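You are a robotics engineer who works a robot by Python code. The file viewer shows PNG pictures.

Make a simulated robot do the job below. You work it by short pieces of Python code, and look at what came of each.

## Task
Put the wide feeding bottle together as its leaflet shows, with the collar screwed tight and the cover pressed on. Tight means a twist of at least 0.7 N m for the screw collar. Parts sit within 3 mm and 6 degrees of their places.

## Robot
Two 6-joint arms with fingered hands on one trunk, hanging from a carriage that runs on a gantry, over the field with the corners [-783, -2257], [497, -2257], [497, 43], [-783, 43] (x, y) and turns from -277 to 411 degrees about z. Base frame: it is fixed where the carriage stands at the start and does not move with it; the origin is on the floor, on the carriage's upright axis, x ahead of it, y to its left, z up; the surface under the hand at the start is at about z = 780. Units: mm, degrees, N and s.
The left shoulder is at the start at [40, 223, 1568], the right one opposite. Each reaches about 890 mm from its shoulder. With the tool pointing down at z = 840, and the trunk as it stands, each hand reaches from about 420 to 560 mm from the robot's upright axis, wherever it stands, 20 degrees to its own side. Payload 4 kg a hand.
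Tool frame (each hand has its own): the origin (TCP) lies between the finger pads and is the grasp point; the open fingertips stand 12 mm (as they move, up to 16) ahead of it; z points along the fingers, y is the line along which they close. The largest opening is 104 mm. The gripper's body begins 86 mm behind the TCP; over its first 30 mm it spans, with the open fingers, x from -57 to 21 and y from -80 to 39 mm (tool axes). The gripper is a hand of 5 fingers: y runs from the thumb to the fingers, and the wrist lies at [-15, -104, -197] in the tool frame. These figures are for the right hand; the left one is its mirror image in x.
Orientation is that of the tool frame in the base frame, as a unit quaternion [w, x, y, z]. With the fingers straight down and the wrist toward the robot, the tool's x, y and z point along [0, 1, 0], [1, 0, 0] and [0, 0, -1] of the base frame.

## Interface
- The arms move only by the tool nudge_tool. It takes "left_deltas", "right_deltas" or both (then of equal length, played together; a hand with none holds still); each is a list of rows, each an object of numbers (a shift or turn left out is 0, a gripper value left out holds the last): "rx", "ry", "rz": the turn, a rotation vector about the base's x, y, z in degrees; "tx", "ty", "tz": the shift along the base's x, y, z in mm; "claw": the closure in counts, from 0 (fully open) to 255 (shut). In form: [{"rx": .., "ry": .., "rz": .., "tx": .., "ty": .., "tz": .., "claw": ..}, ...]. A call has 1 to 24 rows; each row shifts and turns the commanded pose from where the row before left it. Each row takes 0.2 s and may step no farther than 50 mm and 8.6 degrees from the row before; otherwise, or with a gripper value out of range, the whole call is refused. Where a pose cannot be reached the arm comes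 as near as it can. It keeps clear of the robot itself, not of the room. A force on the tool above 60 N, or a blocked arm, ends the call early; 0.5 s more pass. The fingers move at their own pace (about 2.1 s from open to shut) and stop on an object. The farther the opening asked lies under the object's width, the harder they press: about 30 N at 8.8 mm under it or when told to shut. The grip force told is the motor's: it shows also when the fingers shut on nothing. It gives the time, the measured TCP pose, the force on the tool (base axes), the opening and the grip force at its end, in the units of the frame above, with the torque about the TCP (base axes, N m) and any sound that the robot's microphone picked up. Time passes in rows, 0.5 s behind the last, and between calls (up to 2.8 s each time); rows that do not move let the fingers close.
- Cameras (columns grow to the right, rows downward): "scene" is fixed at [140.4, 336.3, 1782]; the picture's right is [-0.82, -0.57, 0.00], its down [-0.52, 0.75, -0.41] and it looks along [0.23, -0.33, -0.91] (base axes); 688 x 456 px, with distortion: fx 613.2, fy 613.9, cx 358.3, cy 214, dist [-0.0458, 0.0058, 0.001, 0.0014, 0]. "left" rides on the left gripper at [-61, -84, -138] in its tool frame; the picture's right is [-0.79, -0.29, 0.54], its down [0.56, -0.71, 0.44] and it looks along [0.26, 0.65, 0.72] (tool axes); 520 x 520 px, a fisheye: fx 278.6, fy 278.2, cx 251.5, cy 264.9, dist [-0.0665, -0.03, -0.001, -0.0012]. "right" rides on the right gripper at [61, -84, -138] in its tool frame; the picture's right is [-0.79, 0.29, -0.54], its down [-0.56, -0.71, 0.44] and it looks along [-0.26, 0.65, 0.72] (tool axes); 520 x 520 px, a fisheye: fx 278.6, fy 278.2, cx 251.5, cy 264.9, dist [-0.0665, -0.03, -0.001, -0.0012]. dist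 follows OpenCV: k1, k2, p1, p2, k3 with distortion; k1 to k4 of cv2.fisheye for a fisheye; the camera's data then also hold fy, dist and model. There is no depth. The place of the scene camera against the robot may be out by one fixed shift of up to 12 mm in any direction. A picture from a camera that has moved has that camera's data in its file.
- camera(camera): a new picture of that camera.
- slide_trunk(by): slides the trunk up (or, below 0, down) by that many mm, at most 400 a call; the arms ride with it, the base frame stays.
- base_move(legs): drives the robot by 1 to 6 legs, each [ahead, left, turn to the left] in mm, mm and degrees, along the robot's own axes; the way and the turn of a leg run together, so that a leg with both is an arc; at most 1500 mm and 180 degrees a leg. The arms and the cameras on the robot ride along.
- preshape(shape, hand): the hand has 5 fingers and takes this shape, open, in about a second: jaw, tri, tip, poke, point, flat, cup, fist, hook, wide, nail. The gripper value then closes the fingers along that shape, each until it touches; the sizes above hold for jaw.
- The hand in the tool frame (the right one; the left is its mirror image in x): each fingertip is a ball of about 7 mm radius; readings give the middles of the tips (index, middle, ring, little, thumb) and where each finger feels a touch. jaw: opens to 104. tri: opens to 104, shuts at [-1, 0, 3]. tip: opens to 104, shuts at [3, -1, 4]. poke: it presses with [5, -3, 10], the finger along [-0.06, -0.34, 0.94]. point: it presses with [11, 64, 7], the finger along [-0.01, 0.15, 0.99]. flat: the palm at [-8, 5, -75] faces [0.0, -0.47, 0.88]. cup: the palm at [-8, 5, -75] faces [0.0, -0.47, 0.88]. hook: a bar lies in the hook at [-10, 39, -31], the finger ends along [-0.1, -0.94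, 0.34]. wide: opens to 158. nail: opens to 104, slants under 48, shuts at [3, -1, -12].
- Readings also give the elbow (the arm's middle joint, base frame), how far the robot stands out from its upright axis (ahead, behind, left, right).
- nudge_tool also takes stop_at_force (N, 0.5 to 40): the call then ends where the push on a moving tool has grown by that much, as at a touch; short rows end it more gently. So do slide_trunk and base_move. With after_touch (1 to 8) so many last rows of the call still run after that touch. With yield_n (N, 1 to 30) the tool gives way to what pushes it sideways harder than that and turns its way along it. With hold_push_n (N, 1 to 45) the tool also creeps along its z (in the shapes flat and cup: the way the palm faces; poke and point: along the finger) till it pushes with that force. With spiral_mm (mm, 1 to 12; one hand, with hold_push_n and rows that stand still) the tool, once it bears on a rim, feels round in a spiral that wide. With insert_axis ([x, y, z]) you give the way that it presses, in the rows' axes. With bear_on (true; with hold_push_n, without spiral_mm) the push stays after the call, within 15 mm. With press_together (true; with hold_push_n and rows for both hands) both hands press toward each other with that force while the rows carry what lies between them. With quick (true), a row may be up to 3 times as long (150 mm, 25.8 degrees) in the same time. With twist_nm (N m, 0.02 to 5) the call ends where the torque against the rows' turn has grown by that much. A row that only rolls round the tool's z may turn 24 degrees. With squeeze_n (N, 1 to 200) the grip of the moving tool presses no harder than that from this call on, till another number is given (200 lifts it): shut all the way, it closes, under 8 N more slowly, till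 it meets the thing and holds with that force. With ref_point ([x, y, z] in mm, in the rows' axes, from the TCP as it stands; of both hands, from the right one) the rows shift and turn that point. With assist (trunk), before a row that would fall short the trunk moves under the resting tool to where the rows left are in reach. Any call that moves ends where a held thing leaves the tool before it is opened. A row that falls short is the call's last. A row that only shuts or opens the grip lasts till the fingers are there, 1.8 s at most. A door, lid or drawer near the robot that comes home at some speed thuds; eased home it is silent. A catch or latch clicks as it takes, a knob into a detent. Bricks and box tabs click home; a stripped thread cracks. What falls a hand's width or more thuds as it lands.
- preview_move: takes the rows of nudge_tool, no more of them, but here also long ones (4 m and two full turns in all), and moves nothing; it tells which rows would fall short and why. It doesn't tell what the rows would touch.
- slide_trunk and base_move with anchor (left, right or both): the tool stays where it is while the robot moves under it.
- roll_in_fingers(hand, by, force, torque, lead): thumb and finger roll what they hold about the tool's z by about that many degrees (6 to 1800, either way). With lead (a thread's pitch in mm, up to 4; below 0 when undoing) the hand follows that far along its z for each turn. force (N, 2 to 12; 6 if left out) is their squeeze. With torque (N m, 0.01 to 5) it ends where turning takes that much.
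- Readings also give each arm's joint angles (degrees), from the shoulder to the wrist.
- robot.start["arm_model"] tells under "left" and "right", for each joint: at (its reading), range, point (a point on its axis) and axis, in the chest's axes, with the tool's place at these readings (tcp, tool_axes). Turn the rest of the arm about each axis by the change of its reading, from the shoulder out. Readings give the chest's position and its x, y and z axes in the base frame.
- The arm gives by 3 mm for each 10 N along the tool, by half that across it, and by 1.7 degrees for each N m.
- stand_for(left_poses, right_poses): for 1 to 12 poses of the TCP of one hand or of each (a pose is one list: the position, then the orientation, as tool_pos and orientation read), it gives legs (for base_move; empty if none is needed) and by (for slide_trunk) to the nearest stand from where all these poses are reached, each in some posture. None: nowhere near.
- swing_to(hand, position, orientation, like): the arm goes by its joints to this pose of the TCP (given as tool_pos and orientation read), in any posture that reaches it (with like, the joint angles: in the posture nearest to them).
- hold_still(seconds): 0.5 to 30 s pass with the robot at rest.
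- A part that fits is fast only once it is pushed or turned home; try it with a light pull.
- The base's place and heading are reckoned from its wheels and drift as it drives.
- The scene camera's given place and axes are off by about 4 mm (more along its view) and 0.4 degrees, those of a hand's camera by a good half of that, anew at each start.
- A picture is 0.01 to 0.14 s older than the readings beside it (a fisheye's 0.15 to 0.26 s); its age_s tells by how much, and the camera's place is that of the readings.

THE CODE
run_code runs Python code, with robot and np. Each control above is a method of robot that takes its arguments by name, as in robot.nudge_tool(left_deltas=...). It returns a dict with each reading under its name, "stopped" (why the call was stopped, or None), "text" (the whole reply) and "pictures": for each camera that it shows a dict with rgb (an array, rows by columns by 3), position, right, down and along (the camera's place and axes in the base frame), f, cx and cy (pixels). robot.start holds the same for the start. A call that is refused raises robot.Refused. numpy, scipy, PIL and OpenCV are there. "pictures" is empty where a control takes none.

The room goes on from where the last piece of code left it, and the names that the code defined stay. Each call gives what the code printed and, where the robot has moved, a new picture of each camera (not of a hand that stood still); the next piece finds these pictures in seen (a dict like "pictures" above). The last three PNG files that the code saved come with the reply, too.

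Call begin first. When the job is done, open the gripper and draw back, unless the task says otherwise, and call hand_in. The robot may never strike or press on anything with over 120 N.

Request:
begin()

```text
The code runs in /workdir/runs/start0.
t: 0.0
left_tool_pos: [349.0, 347.7, 1071.9]
left_orientation: [0.0, 0.707, 0.708, 0.001]
left_force: [-0.5, -0.1, -0.2]
left_ft_torque: [-0.02, 0.01, 0.0]
left_opening: 103.3
left_finger_force: 0.1
left_shape: jaw
left_fingertips: [[-11.2, 58.4, 2.6], [9.6, 59.6, 3.8], [30.8, 59.2, -0.7], [54.8, 55.1, -17.5], [0.2, -58.8, 2.2]]
left_joint angles: [-26.4, 22.3, 0.0, 122.0, 11.6, -57.4, 13.8]
left_elbow: [-73.3, 354.4, 1271.2]
right_tool_pos: [622.2, -5.0, 1033.8]
right_orientation: [0.0, 0.707, 0.707, 0.0]
right_force: [-0.8, 0.4, -0.3]
right_ft_torque: [-0.03, -0.01, 0.02]
right_opening: 103.6
right_finger_force: 0.1
right_shape: jaw
right_fingertips: [[11.3, 58.0, 2.9], [-9.2, 58.5, 3.9], [-31.0, 59.0, -0.7], [-54.9, 55.4, -17.9], [0.7, -59.2, 1.7]]
right_joint angles: [28.8, -15.0, 0.0, 55.8, 160.1, 49.0, -168.9]
right_elbow: [227.5, -133.0, 1294.0]
trunk travel left (down, up): [-741.0, 59.0]
robot x, y, heading: [-0.6, -2.8, 0.1]
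stands out: [699.0, 138.0, 421.0, 291.0]
chest position: [-0.6, -0.8, 1568.1]
chest axes: [[1.0, 0.0, 0.0], [0.0, 1.0, 0.0], [0.0, 0.0, 1.0]]
at 0 s; pictures: scene, right, left
```

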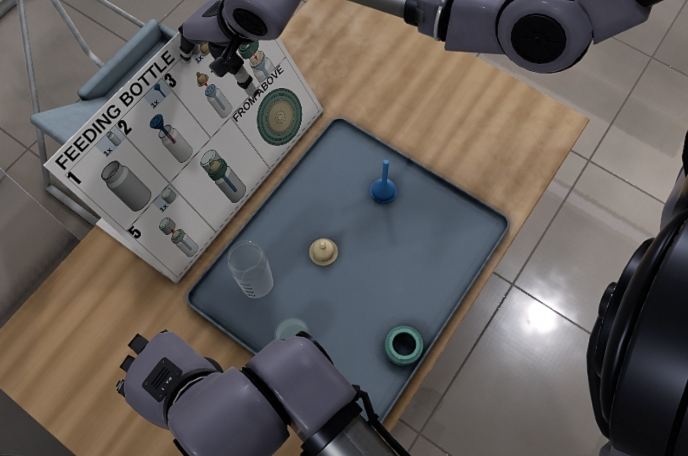

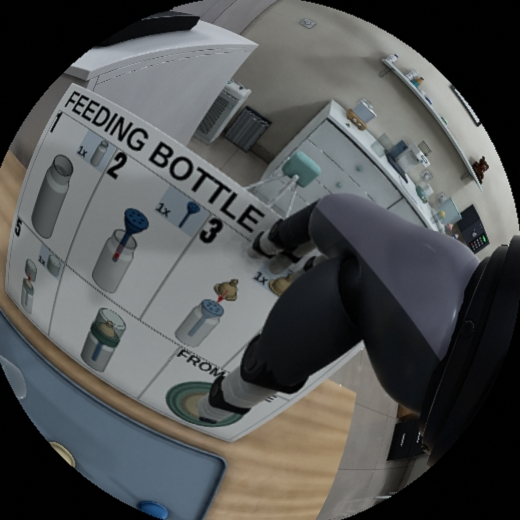

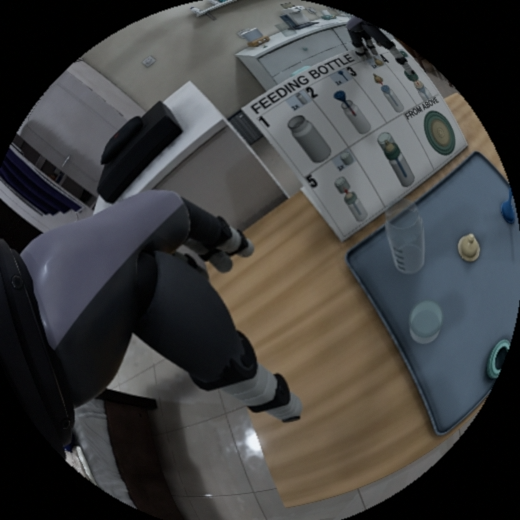

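```python
import numpy as np, cv2
from PIL import Image
s=robot.start
for k,v in s.items():
    if k not in ('pictures','text'): print(k,v)
for k,p in s['pictures'].items():
    print(k,{a:b for a,b in p.items() if a!='rgb'})
def up(rgb,box,sc,name):
    x0,y0,x1,y1=box
    im=Image.fromarray(np.asarray(rgb)[y0:y1,x0:x1]).resize((int((x1-x0)*sc),int((y1-y0)*sc)),Image.LANCZOS); im.save(name)
P=s['pictures']
up(P['scene']['rgb'],(30,0,340,290),4,'a.png')
up(P['scene']['rgb'],(180,110,520,430),3.5,'b.png')
up(P['right']['rgb'],(0,70,320,450),3.2,'c.png')
```

```text
stopped None
t 0.0
left_tool_pos [349.0, 347.7, 1071.9]
left_orientation [0.0, 0.707, 0.708, 0.001]
left_force [-0.5, -0.1, -0.2]
left_ft_torque [-0.02, 0.01, 0.0]
left_opening 103.3
left_finger_force 0.1
left_shape jaw
left_fingertips [[-11.2, 58.4, 2.6], [9.6, 59.6, 3.8], [30.8, 59.2, -0.7], [54.8, 55.1, -17.5], [0.2, -58.8, 2.2]]
left_joint angles [-26.4, 22.3, 0.0, 122.0, 11.6, -57.4, 13.8]
left_elbow [-73.3, 354.4, 1271.2]
right_tool_pos [622.2, -5.0, 1033.8]
right_orientation [0.0, 0.707, 0.707, 0.0]
right_force [-0.8, 0.4, -0.3]
right_ft_torque [-0.03, -0.01, 0.02]
right_opening 103.6
right_finger_force 0.1
right_shape jaw
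right_fingertips [[11.3, 58.0, 2.9], [-9.2, 58.5, 3.9], [-31.0, 59.0, -0.7], [-54.9, 55.4, -17.9], [0.7, -59.2, 1.7]]
right_joint angles [28.8, -15.0, 0.0, 55.8, 160.1, 49.0, -168.9]
right_elbow [227.5, -133.0, 1294.0]
trunk travel left (down, up) [-741.0, 59.0]
robot x, y, heading [-0.6, -2.8, 0.1]
stands out [699.0, 138.0, 421.0, 291.0]
chest position [-0.6, -0.8, 1568.1]
chest axes [[1.0, 0.0, 0.0], [0.0, 1.0, 0.0], [0.0, 0.0, 1.0]]
arm_model {'left': {'at': [-26.37, 22.32, 0.0, 122.0, 11.64, -57.37, 13.81], 'range': [[-66.0, 170.0], [-23.0, 147.0], [0.0, 0.0], [2.0, 144.0], [-164.0, 164.0], [-115.0, 115.0], [-172.0, 172.0]], 'point': [[40.0, 152.3, 0.0], [40.0, 223.0, 0.0], [-2.4, 262.2, -85.6], [-74.3, 353.7, -298.7], [26.2, 343.5, -320.9], [243.4, 362.0, -298.7], [276.6, 362.0, -342.6]], 'axis': [[0.0, -1.0, 0.0], [0.896, 0.0, -0.4441], [0.0, 0.0, 0.0], [-0.1687, -0.9251, -0.3402], [-0.9775, 0.2012, -0.0626], [-0.1907, -0.971, -0.1439], [-0.6026, 0.0001, 0.798]], 'slides': [False, False, False, False, False, False, False], 'tcp': [348.1, 347.0, -495.8], 'tool_axes': [[0.0002, 1.0, 0.0001], [1.0, -0.0002, 0.001], [0.001, 0.0001, -1.0]]}, 'right': {'at': [28.8, -15.03, 0.0, 55.78, 160.12, 49.04, -168.86], 'range': [[-66.0, 170.0], [-23.0, 147.0], [0.0, 0.0], [2.0, 144.0], [-164.0, 164.0], [-115.0, 115.0], [-172.0, 172.0]], 'point': [[40.0, -152.4, 0.0], [40.0, -223.0, 0.0], [88.0, -196.2, -87.4], [226.6, -133.7, -276.6], [320.8, -112.8, -313.7], [518.3, -20.8, -337.3], [551.4, -20.8, -381.2]], 'axis': [[0.0, -1.0, 0.0], [-0.8763, 0.0, -0.4817], [0.0, 0.0, 0.0], [0.1249, -0.9658, -0.2273], [0.9862, 0.1459, -0.0777], [-0.1543, 0.9811, -0.1164], [0.6018, -0.0001, -0.7986]], 'slides': [False, False, False, False, False, False, False], 'tcp': [622.8, -5.8, -534.5], 'tool_axes':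 [[0.0001, 1.0, -0.0001], [1.0, -0.0001, 0.0], [0.0, -0.0001, -1.0]]}}
scene {'position': array([ 140.4,  336.3, 1782. ]), 'right': array([-0.8233, -0.5675,  0.    ]), 'down': array([-0.5186,  0.7524, -0.4062]), 'along': array([ 0.2305, -0.3345, -0.9138]), 'f': 613.2, 'cx': 358.3, 'cy': 214.0, 'fy': 613.9, 'dist': array([-0.0458,  0.0058,  0.001 ,  0.0014,  0.    ]), 'model': 'radial', 'age_s': 0.088}
right {'position': array([ 539.8,   54.3, 1170.7]), 'right': array([ 0.2896, -0.7884,  0.5426]), 'down': array([-0.7056, -0.559 , -0.4356]), 'along': array([ 0.6468, -0.2566, -0.7182]), 'f': 278.6, 'cx': 251.5, 'cy': 264.9, 'fy': 278.2, 'dist': array([-0.0665, -0.03  , -0.001 , -0.0012]), 'model': 'fisheye', 'age_s': 0.209}
left {'position': array([ 263. ,  285.8, 1211. ]), 'right': array([-0.2893, -0.7875, -0.5443]), 'down': array([-0.7048,  0.5599, -0.4356]), 'along': array([ 0.6478,  0.2577, -0.7169]), 'f': 278.6, 'cx': 251.5, 'cy': 264.9, 'fy': 278.2, 'dist': array([-0.0665, -0.03  , -0.001 , -0.0012]), 'model': 'fisheye', 'age_s': 0.207}
at 0 s; pictures: a.png, b.png, c.png
```

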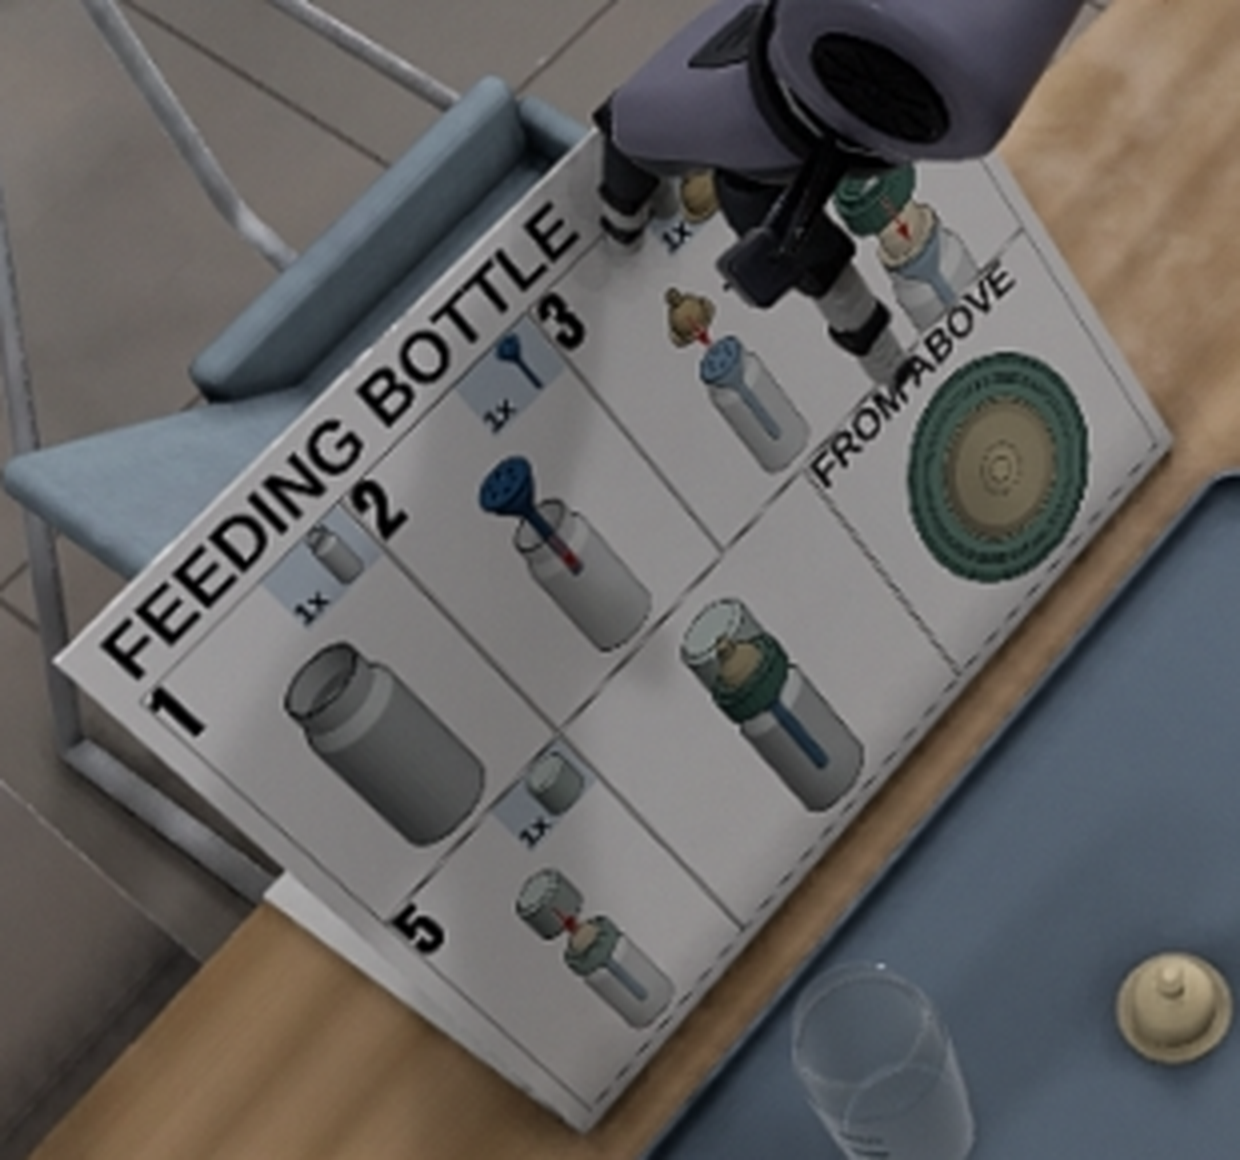

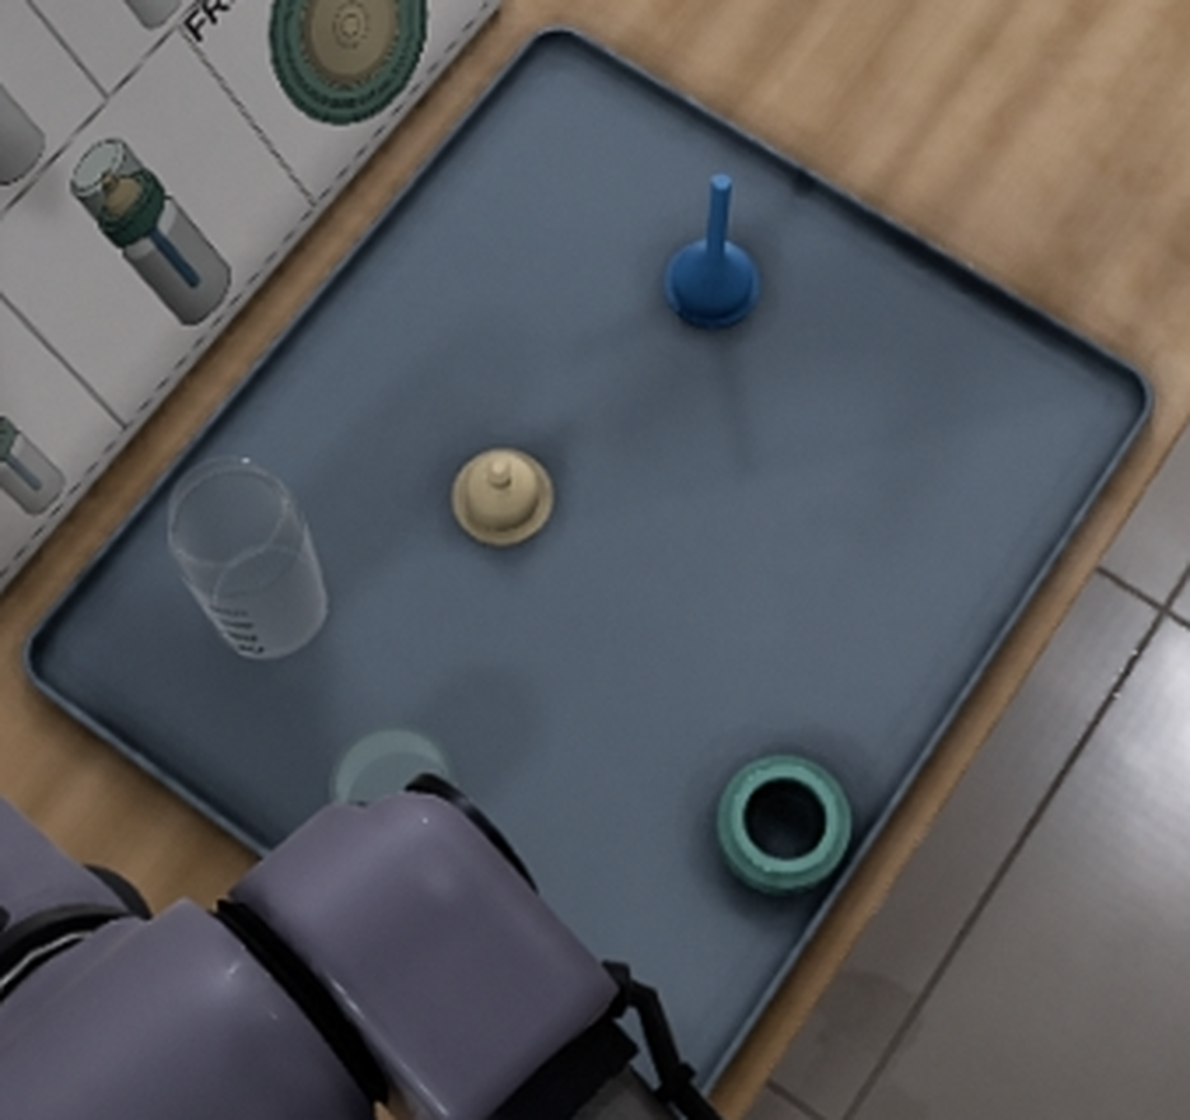

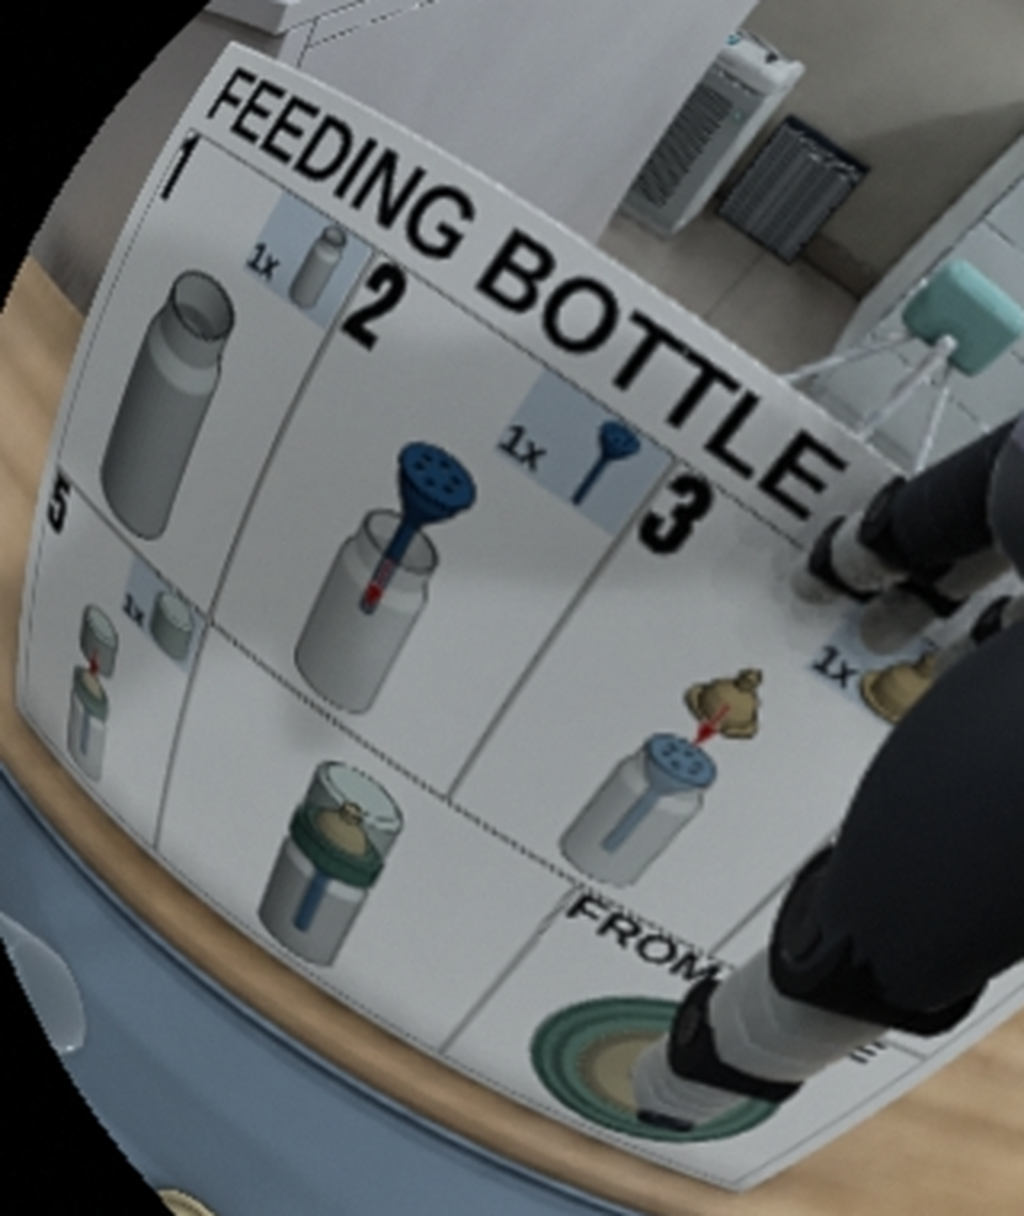

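```python
from scipy.spatial.transform import Rotation as Rot
def ray(p,u,v):
    K=np.array([[p['f'],0,p['cx']],[0,p['fy'],p['cy']],[0,0,1.]])
    pt=np.array([[[u,v]]],float)
    if p['model']=='fisheye':
        x=(u-p['cx'])/p['f']; y=(v-p['cy'])/p['fy']; td=np.hypot(x,y); k=p['dist']; t=td
        for _ in range(30):
            f=t*(1+k[0]*t**2+k[1]*t**4+k[2]*t**6+k[3]*t**8)-td
            d=1+3*k[0]*t**2+5*k[1]*t**4+7*k[2]*t**6+9*k[3]*t**8
            t-=f/d
        c=np.array([x/max(td,1e-9)*np.sin(t),y/max(td,1e-9)*np.sin(t),np.cos(t)])
    else:
        n=cv2.undistortPoints(pt,K,np.array(p['dist'],float))[0,0]; c=np.array([n[0],n[1],1])
    d=c[0]*p['right']+c[1]*p['down']+c[2]*p['along']
    return np.array(p['position'],float),d/np.linalg.norm(d)
def proj(p,X):
    X=np.atleast_2d(np.array(X,float))-p['position']
    c=np.stack([X@p['right'],X@p['down'],X@p['along']],1)
    k=p['dist']
    if p['model']=='fisheye':
        r=np.hypot(c[:,0],c[:,1]); t=np.arctan2(r,c[:,2]); td=t*(1+k[0]*t**2+k[1]*t**4+k[2]*t**6+k[3]*t**8)
        x=c[:,0]/np.maximum(r,1e-9)*td; y=c[:,1]/np.maximum(r,1e-9)*td
    else:
        a=c[:,0]/c[:,2]; b=c[:,1]/c[:,2]; r2=a*a+b*b; g=1+k[0]*r2+k[1]*r2**2+k[4]*r2**3
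        x=a*g+2*k[2]*a*b+k[3]*(r2+2*a*a); y=b*g+k[2]*(r2+2*b*b)+2*k[3]*a*b
    return np.stack([p['cx']+p['f']*x,p['cy']+p['fy']*y],1)
def onz(p,u,v,z):
    o,d=ray(p,u,v); return o+d*(z-o[2])/d[2]
def tri(*obs):
    A=np.zeros((3,3)); b=np.zeros(3); R=[]
    for p,u,v in obs:
        o,d=ray(p,u,v); M=np.eye(3)-np.outer(d,d); A+=M; b+=M@o; R.append((o,M))
    X=np.linalg.solve(A,b); return X.round(1),[round(float(np.linalg.norm(M@(X-o))),1) for o,M in R]
S0=P
sc=P['scene']
for n,(u,v),z in [('vent',(383.5,191),787),('teat',(323.5,252),785),('collar',(404,345),800),('cover',(292,333),820),('bottlebase',(257,281),785),('trayA',(340,118),795),('trayB',(510,222),795),('trayC',(186,298),795),('tablecorner',(589,120),780),('leaf bl',(177,283),780),('leaf br',(323,111),780)]:
    print(n,onz(sc,u,v,z).round(0))
print('teat tip',tri((sc,322.5,245),(P['left'],471,236)))
print('leaf tl',tri((sc,44,165),(P['left'],241,109),(P['right'],73,83)))
print('leaf bl',tri((sc,177,283),(P['left'],342,240),(P['right'],6,291)))
print('leaf br',tri((sc,323,111),(P['left'],468,147),(P['right'],231,442)))
print('bottle top',tri((sc,245.5,256.5),(P['left'],403,214)))
print('cover top',tri((sc,292,333),(P['left'],426,318)))
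up(P['left']['rgb'],(330,140,520,440),4,'a.png')
```

```text
vent [380. -91. 787.]
teat [401.  65. 785.]
collar [198. 124. 800.]
cover [353. 213. 820.]
bottlebase [463. 172. 785.]
trayA [ 531. -169.  795.]
trayB [ 162. -163.  795.]
trayC [539. 264. 795.]
tablecorner [ 139. -447.  780.]
leaf bl [576. 252. 780.]
leaf br [ 573. -171.  780.]
teat tip (array([398.8,  63.6, 816. ]), [2.6, 2.6])
leaf tl (array([ 721.1,  255.4, 1043.8]), [6.0, 1.7, 4.7])
leaf bl (array([568.7, 253.2, 786.1]), [3.9, 2.2, 2.3])
leaf br (array([ 568.4, -169.6,  775.5]), [6.6, 3.4, 3.4])
bottle top (array([468. , 166.8, 889. ]), [1.2, 1.2])
cover top (array([351.6, 212.7, 805.2]), [4.4, 4.4])
at 0 s; pictures: a.png
```

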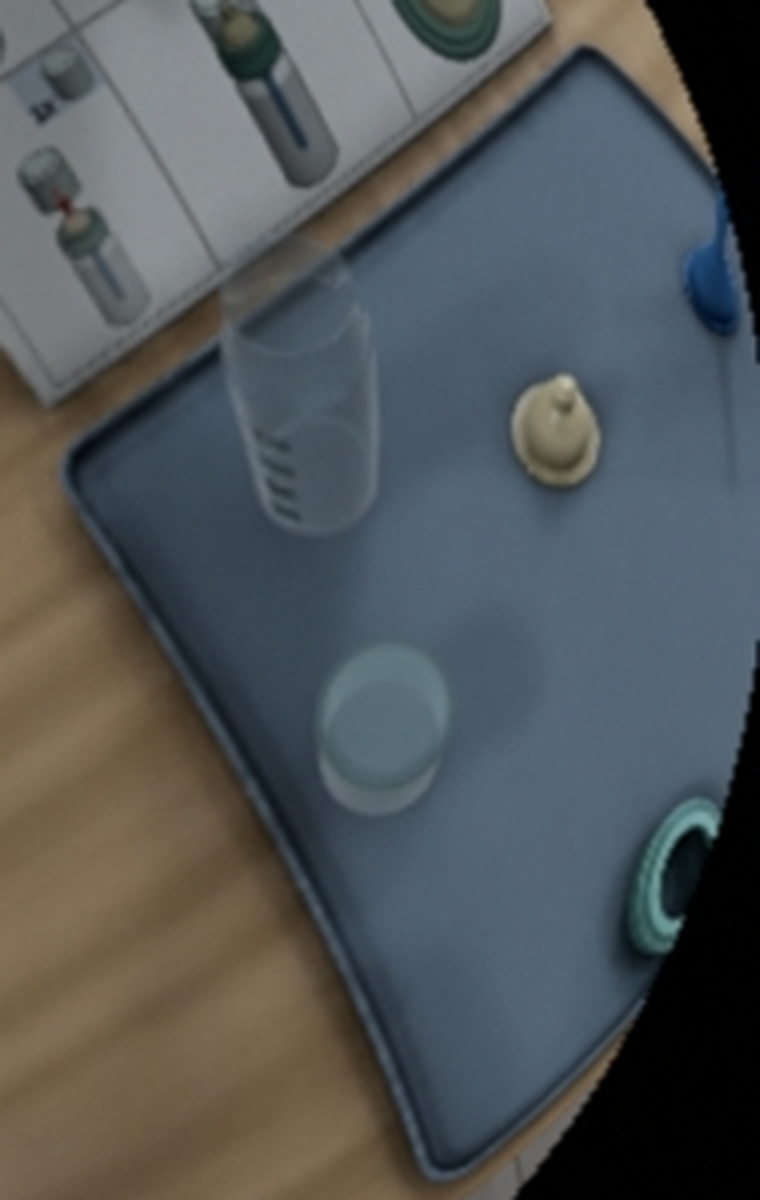

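```python
AM=s['arm_model']
state={k:v for k,v in s.items() if k not in('pictures',)}
def q2R(q): return Rot.from_quat([q[1],q[2],q[3],q[0]])
def R2q(R):
    q=R.as_quat(); return [float(q[3]),float(q[0]),float(q[1]),float(q[2])]
def upd(r,show=True,hands=('left','right')):
    global state
    state.update({k:v for k,v in r.items() if k not in('pictures',)})
    if show:
        print('t',r.get('t'),'stopped:',r.get('stopped'))
        for h in hands:
            if h+'_tool_pos' in r:
                print(' ',h,r[h+'_tool_pos'],r[h+'_orientation'],'F',r.get(h+'_force'),'T',r.get(h+'_ft_torque'),'open',r.get(h+'_opening'),'grip',r.get(h+'_finger_force'),'J',r.get(h+'_joint angles'))
        known=('tool_pos','orientation','force','ft_torque','opening','finger_force','shape','fingertips','joint angles','elbow')
        for k,v in r.items():
            if k in('t','stopped','pictures','text','trunk travel left (down, up)','robot x, y, heading','stands out','chest position','chest axes'): continue
            if any(k==h+'_'+a for h in('left','right') for a in known): continue
            print('  ',k,':',v)
    return r
def pose(h): return np.array(state[h+'_tool_pos'],float),q2R(state[h+'_orientation'])
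def frame(z,y):
    z=np.array(z,float); z/=np.linalg.norm(z); y=np.array(y,float); y=y-z*(y@z); y/=np.linalg.norm(y)
    return Rot.from_matrix(np.stack([np.cross(y,z),y,z],1))
def down(a):  # fingers down, thumb->fingers direction at azimuth a
    return frame([0,0,-1],[np.cos(np.radians(a)),np.sin(np.radians(a)),0])
def rows_to(h,p,R=None,step=30,ang=7,n=None,frm=None):
    p0,R0=frm if frm is not None else pose(h)
    if R is None: R=R0
    d=np.array(p,float)-p0; rv=(R*R0.inv()).as_rotvec(degrees=True)
    if n is None: n=int(max(1,np.ceil(np.linalg.norm(d)/step),np.ceil(np.linalg.norm(rv)/ang)))
    return [dict(tx=d[0]/n,ty=d[1]/n,tz=d[2]/n,rx=rv[0]/n,ry=rv[1]/n,rz=rv[2]/n) for _ in range(n)]
def fl(rows): return [{k:(int(v) if k=='claw' else float(v)) for k,v in r.items()} for r in rows]
def nud(h,rows,show=True,**kw):
    rows=fl(rows)
    for i in range(0,len(rows),24):
        r=robot.nudge_tool(**{h+'_deltas':rows[i:i+24]},**kw); upd(r,show and (i+24>=len(rows) or r['stopped'] is not None),(h,))
        if r['stopped']: break
    return r
def go(h,p,R=None,step=30,ang=7,show=True,**kw): return nud(h,rows_to(h,p,R,step,ang),show,**kw)
def fk(h,q,chest=None,links=False):
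    m=AM[h]; Rr=Rot.identity(); t=np.zeros(3); pts=[]
    for i in range(7):
        pt=np.array(m['point'][i]); pts.append(Rr.apply(pt)+t)
        ax=np.array(m['axis'][i])
        if np.linalg.norm(ax)<.5: continue
        Ri=Rot.from_rotvec(ax/np.linalg.norm(ax)*np.radians(q[i]-m['at'][i]))
        t=t+Rr.apply(pt-Ri.apply(pt)); Rr=Rr*Ri
    p=Rr.apply(np.array(m['tcp']))+t; R=Rr*Rot.from_matrix(np.array(m['tool_axes']).T)
    if chest is None: chest=(np.array(state['chest position']),Rot.from_matrix(np.array(state['chest axes']).T))
    if links: return chest[1].apply(np.array(pts))+chest[0]
    return chest[1].apply(p)+chest[0],chest[1]*R
print(fk('right',s['right_joint angles']))
r=go('right',[470,-130,1080])
print(r['text'])
```

```text
(array([ 622.48557047,   -7.07512879, 1033.68516247]), Rotation.from_matrix(array([[-2.33774503e-04,  9.99999397e-01,  1.07287439e-03],
                            [ 9.99999285e-01,  2.35032133e-04, -1.17222978e-03],
                            [-1.17248124e-03,  1.07259959e-03, -9.99998737e-01]])))
t 0.7 stopped: None
  right [621.4, -7.8, 1034.5] [0.0, 0.707, 0.707, 0.0] F [0.0, -0.1, 0.5] T [0.04, 0.0, -0.01] open 103.6 grip 0.0 J [28.0, -14.9, 0.0, 57.2, 160.5, 49.6, -169.5]
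   right hand out of reach, approached as far as the arm can : row 1 (row 1: the arm would meet the robot's body; short by 26.0 mm and 0.0 degrees)
   right joints allow a turn about the tool's z of : [0.0, 0.0]
t: 0.7
left_tool_pos: [349.1, 347.7, 1071.9]
left_orientation: [0.0, 0.707, 0.708, 0.001]
left_force: [-0.9, 0.8, -0.2]
left_ft_torque: [-0.01, 0.02, 0.0]
left_opening: 103.3
left_finger_force: 0.0
left_shape: jaw
left_fingertips: [[-11.2, 58.4, 2.6], [9.6, 59.6, 3.8], [30.8, 59.2, -0.7], [54.8, 55.1, -17.5], [0.2, -58.8, 2.2]]
left_joint angles: [-26.4, 22.3, 0.0, 122.0, 11.6, -57.4, 13.8]
left_elbow: [-73.3, 354.4, 1271.2]
right_tool_pos: [621.4, -7.8, 1034.5]
right_orientation: [0.0, 0.707, 0.707, 0.0]
right_force: [0.0, -0.1, 0.5]
right_ft_torque: [0.04, 0.0, -0.01]
right_opening: 103.6
right_finger_force: 0.0
right_shape: jaw
right_fingertips: [[11.3, 58.0, 2.9], [-9.2, 58.5, 3.9], [-31.0, 59.0, -0.7], [-54.9, 55.4, -17.9], [0.7, -59.2, 1.7]]
right_joint angles: [28.0, -14.9, 0.0, 57.2, 160.5, 49.6, -169.5]
right_elbow: [222.1, -132.8, 1288.7]
right hand out of reach, approached as far as the arm can: row 1 (row 1: the arm would meet the robot's body; short by 26.0 mm and 0.0 degrees)
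right joints allow a turn about the tool's z of: [0.0, 0.0]
trunk travel left (down, up): [-741.0, 59.0]
robot x, y, heading: [-0.6, -2.8, 0.1]
stands out: [696.0, 138.0, 421.0, 291.0]
chest position: [-0.6, -0.8, 1568.2]
chest axes: [[1.0, 0.0, 0.0], [0.0, 1.0, 0.0], [0.0, 0.0, 1.0]]
at 1 s; pictures: scene
```

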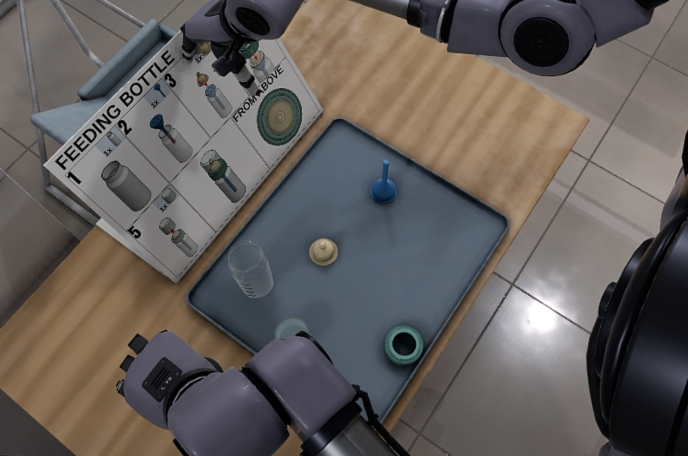

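```python
from scipy.optimize import least_squares
IDX=[0,1,3,4,5,6]
def _rod(ax,a):
    K=np.array([[0,-ax[2],ax[1]],[ax[2],0,-ax[0]],[-ax[1],ax[0],0]]); return np.eye(3)+np.sin(a)*K+(1-np.cos(a))*K@K
_M={h:(np.array(AM[h]['point']),[np.array(a)/max(np.linalg.norm(a),1e-9) for a in AM[h]['axis']],np.array(AM[h]['at']),np.array(AM[h]['tcp']),Rot.from_matrix(np.array(AM[h]['tool_axes']).T).as_matrix(),np.array(AM[h]['range'])) for h in AM}
def fkj(h,q):
    pts,axs,at,tcp,R0,_=_M[h]; Rr=np.eye(3); t=np.zeros(3); Ps=[];As=[]
    for i in IDX:
        Ps.append(Rr@pts[i]+t); As.append(Rr@axs[i])
        Ri=_rod(axs[i],np.radians(q[i]-at[i])); t=t+Rr@(pts[i]-Ri@pts[i]); Rr=Rr@Ri
    return Rr@tcp+t,Rr@R0,np.array(Ps),np.array(As)
def chest(x=None,y=None,hd=None,z=None):
    c=np.array(state['chest position'],float); R=Rot.from_matrix(np.array(state['chest axes']).T)
    if x is not None:c[0]=x
    if y is not None:c[1]=y
    if z is not None:c[2]=z
    if hd is not None:R=Rot.from_euler('z',hd,degrees=True)
    return c,R
def ik(h,p,R,q0,ch=None,it=60):
    ch=ch or chest(); pl=ch[1].inv().apply(np.array(p,float)-ch[0]); Rl=(ch[1].inv()*R).as_matrix()
    q=np.array(q0,float); rg=_M[h][5]
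    for _ in range(it):
        pp,RR,Ps,As=fkj(h,q)
        e=np.r_[pl-pp,200*cv2.Rodrigues(Rl@RR.T)[0].ravel()]
        if np.linalg.norm(e)<.3: return q.round(1),0.
        J=np.vstack([np.cross(As,pp-Ps).T,200*As.T])
        dq=np.degrees(np.linalg.solve(J.T@J+25*np.eye(6),J.T@e)); m=np.abs(dq).max()
        if m>20: dq*=20/m
        q[IDX]+=dq; q=np.clip(q,rg[:,0],rg[:,1])
    return q.round(1),float(np.linalg.norm(e))
SEEDS=[[a,b,0,c,d,e,f] for a,b,c in[(0,20,90),(40,60,70)] for d,e,f in[(0,-50,0),(0,50,0),(120,50,-120),(-120,50,120),(120,-50,-120),(-120,-50,120),(90,50,90),(-90,50,-90),(90,-50,90),(-90,-50,-90)]]
def iks(h,p,R,ch=None):
    out=[]
    for sd in SEEDS:
        q,e=ik(h,p,R,sd,ch,40)
        if e<1 and not any(np.abs(q-o).max()<5 for o in out): out.append(q)
    return out
for p in [[470,-130,1080],[450,-250,1080],[400,-300,1080],[380,-90,860],[465,170,930],[400,65,800],[198,124,800]]:
    print(p)
    for a in (0,45,90): print('   ',a,[list(map(float,q)) for q in iks('right',p,down(a))])
r=robot.preview_move(right_deltas=[dict(ty=-150,tz=40),dict(tx=-150,ty=-100)]); print(r['text'])
```

```text
[470, -130, 1080]
    0 []
    45 [[4.9, -12.5, 0.0, 103.5, 13.7, -82.3, -45.5], [5.4, 7.6, 0.0, 93.6, -146.1, 72.6, 133.4]]
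    90 [[17.2, -5.9, 0.0, 90.2, 32.4, -103.9, -79.3], [18.3, 7.6, 0.0, 74.4, -135.7, 93.5, 90.1]]
[450, -250, 1080]
    0 [[-4.7, -4.6, 0.0, 110.5, -3.7, -68.7, -1.7]]
    45 [[0.6, 11.3, 0.0, 108.3, 35.7, -79.9, -39.4], [1.7, 26.8, 0.0, 91.0, -125.9, 66.8, 130.3]]
    90 [[13.9, 13.3, 0.0, 93.5, 51.7, -103.2, -78.7], [15.6, 22.8, 0.0, 72.6, -121.3, 93.6, 84.3]]
[400, -300, 1080]
    0 [[-14.1, 7.3, 0.0, 118.2, 5.0, -67.0, 3.7], [-13.9, 36.0, 0.0, 111.7, -154.0, 57.9, -165.1]]
    45 [[-9.8, 25.6, 0.0, 114.9, 46.7, -72.0, -35.2], [-8.3, 38.3, 0.0, 94.7, -114.1, 59.4, 129.1]]
    90 [[4.8, 25.0, 0.0, 101.4, 63.2, -99.1, -77.0], [6.8, 31.9, 0.0, 78.5, -111.5, 91.3, 83.3]]
[380, -90, 860]
    0 [[-8.0, -19.2, 0.0, 60.0, -46.0, -18.8, 30.6]]
    45 [[-3.2, -12.4, 0.0, 71.2, 21.0, -44.1, -60.6], [-2.2, -0.6, 0.0, 57.0, -134.6, 35.8, 101.6]]
    90 [[10.9, -8.3, 0.0, 56.4, 31.0, -69.4, -100.2], [12.6, 1.5, 0.0, 39.0, -134.7, 61.0, 63.5]]
[465, 170, 930]
    0 []
    45 []
    90 []
[400, 65, 800]
    0 []
    45 []
    90 []
[198, 124, 800]
    0 []
    45 []
    90 [[0.4, -18.5, 0.0, 25.4, -142.3, 31.3, 56.7]]
right hand would fall short: row 1, 2 (row 1: joint 4, 6 at its end (1 is at the shoulder); short by 119.0 mm and 1.0 degrees; another posture of the arm reaches the last pose; with assist the robot looks for a place from which the rows are in reach)
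right fingertips at the last pose, as now bent (base frame): [[529.0, -246.0, 1072.0], [530.0, -267.0, 1071.0], [530.0, -288.0, 1075.0], [526.0, -312.0, 1093.0], [412.0, -257.0, 1073.0]]
at 1 s; pictures: scene
```

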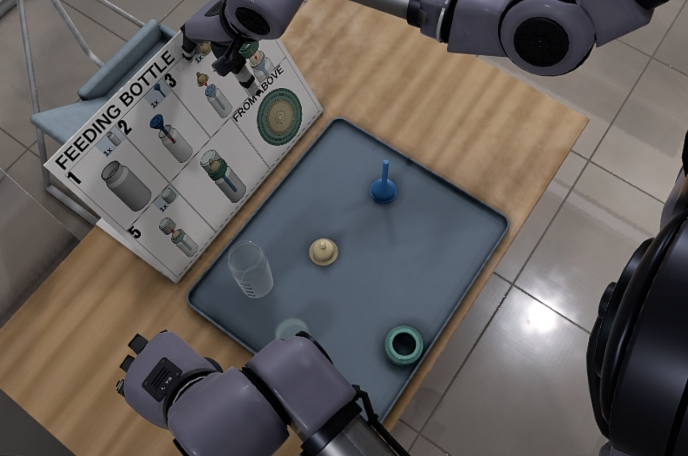

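```python
r=upd(robot.base_move(legs=[[-200,0,0]])); print(r['text'])
```

```text
t 2.5 stopped: None
  left [150.7, 347.2, 1073.1] [0.0, 0.707, 0.708, 0.001] F [-0.1, -0.6, 1.1] T [0.0, 0.05, 0.01] open 103.5 grip 0.1 J [-26.4, 22.3, 0.0, 122.0, 11.6, -57.4, 13.8]
  right [423.4, -7.9, 1035.0] [0.0, 0.707, 0.707, 0.0] F [-0.6, 0.0, 0.3] T [0.0, -0.02, 0.0] open 103.8 grip 0.1 J [28.0, -14.9, 0.0, 57.2, 160.5, 49.6, -169.5]
t: 2.5
left_tool_pos: [150.7, 347.2, 1073.1]
left_orientation: [0.0, 0.707, 0.708, 0.001]
left_force: [-0.1, -0.6, 1.1]
left_ft_torque: [0.0, 0.05, 0.01]
left_opening: 103.5
left_finger_force: 0.1
left_shape: jaw
left_fingertips: [[-11.2, 58.4, 2.6], [9.6, 59.6, 3.8], [30.8, 59.2, -0.7], [54.8, 55.1, -17.5], [0.2, -58.8, 2.2]]
left_joint angles: [-26.4, 22.3, 0.0, 122.0, 11.6, -57.4, 13.8]
left_elbow: [-273.2, 353.5, 1270.2]
right_tool_pos: [423.4, -7.9, 1035.0]
right_orientation: [0.0, 0.707, 0.707, 0.0]
right_force: [-0.6, 0.0, 0.3]
right_ft_torque: [0.0, -0.02, 0.0]
right_opening: 103.8
right_finger_force: 0.1
right_shape: jaw
right_fingertips: [[11.3, 58.0, 2.9], [-9.2, 58.5, 3.9], [-31.0, 59.0, -0.7], [-54.9, 55.4, -17.9], [0.7, -59.2, 1.7]]
right_joint angles: [28.0, -14.9, 0.0, 57.2, 160.5, 49.6, -169.5]
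right_elbow: [27.6, -134.9, 1287.3]
trunk travel left (down, up): [-741.0, 59.0]
robot x, y, heading: [-198.7, -4.3, -0.1]
stands out: [696.0, 138.0, 421.0, 291.0]
chest position: [-197.2, -0.7, 1568.3]
chest axes: [[1.0, -0.0001, -0.0001], [0.0001, 1.0, 0.0], [0.0001, 0.0, 1.0]]
at 3 s; pictures: scene, right, left
```

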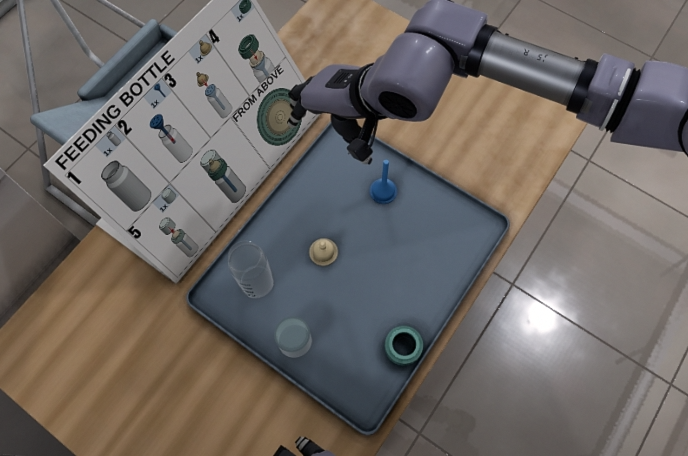

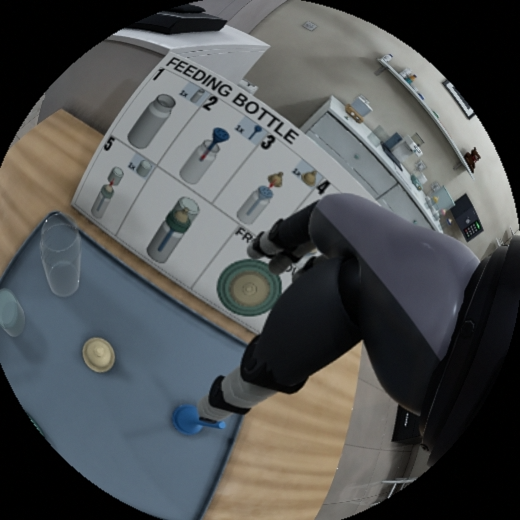

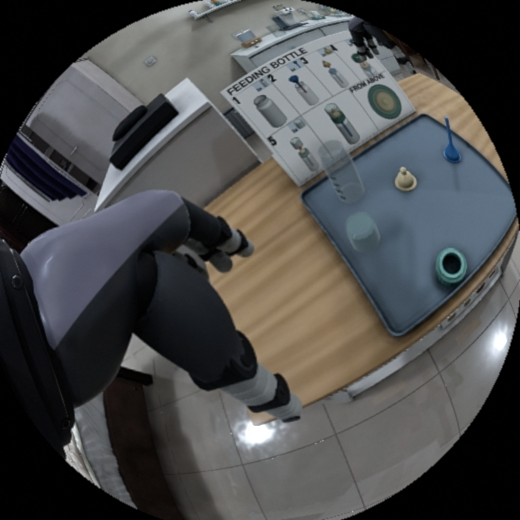

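```python
S1=dict(seen)
up(seen['scene']['rgb'],(170,0,330,160),6,'a.png')
up(seen['left']['rgb'],(290,90,520,340),4.5,'b.png')
r=upd(robot.swing_to(hand='right',position=[230,-290,1080],orientation=R2q(down(0)),like=[-10,5,0,115,5,-67,3]))
```

```text
t 6.6 stopped: None
  left [150.3, 347.3, 1073.2] [0.0, 0.707, 0.708, 0.001] F [-0.2, -0.3, -1.4] T [0.0, -0.01, -0.04] open 103.5 grip 0.2 J [-26.4, 22.3, 0.0, 122.0, 11.6, -57.4, 13.8]
  right [229.4, -289.6, 1079.6] [-0.002, 0.709, 0.705, 0.0] F [0.6, 0.3, 1.0] T [0.03, -0.01, 0.04] open 103.9 grip 0.1 J [-9.1, 4.6, 0.0, 114.3, 3.3, -68.2, 2.4]
at 7 s; pictures: scene, right, a.png, b.png
```

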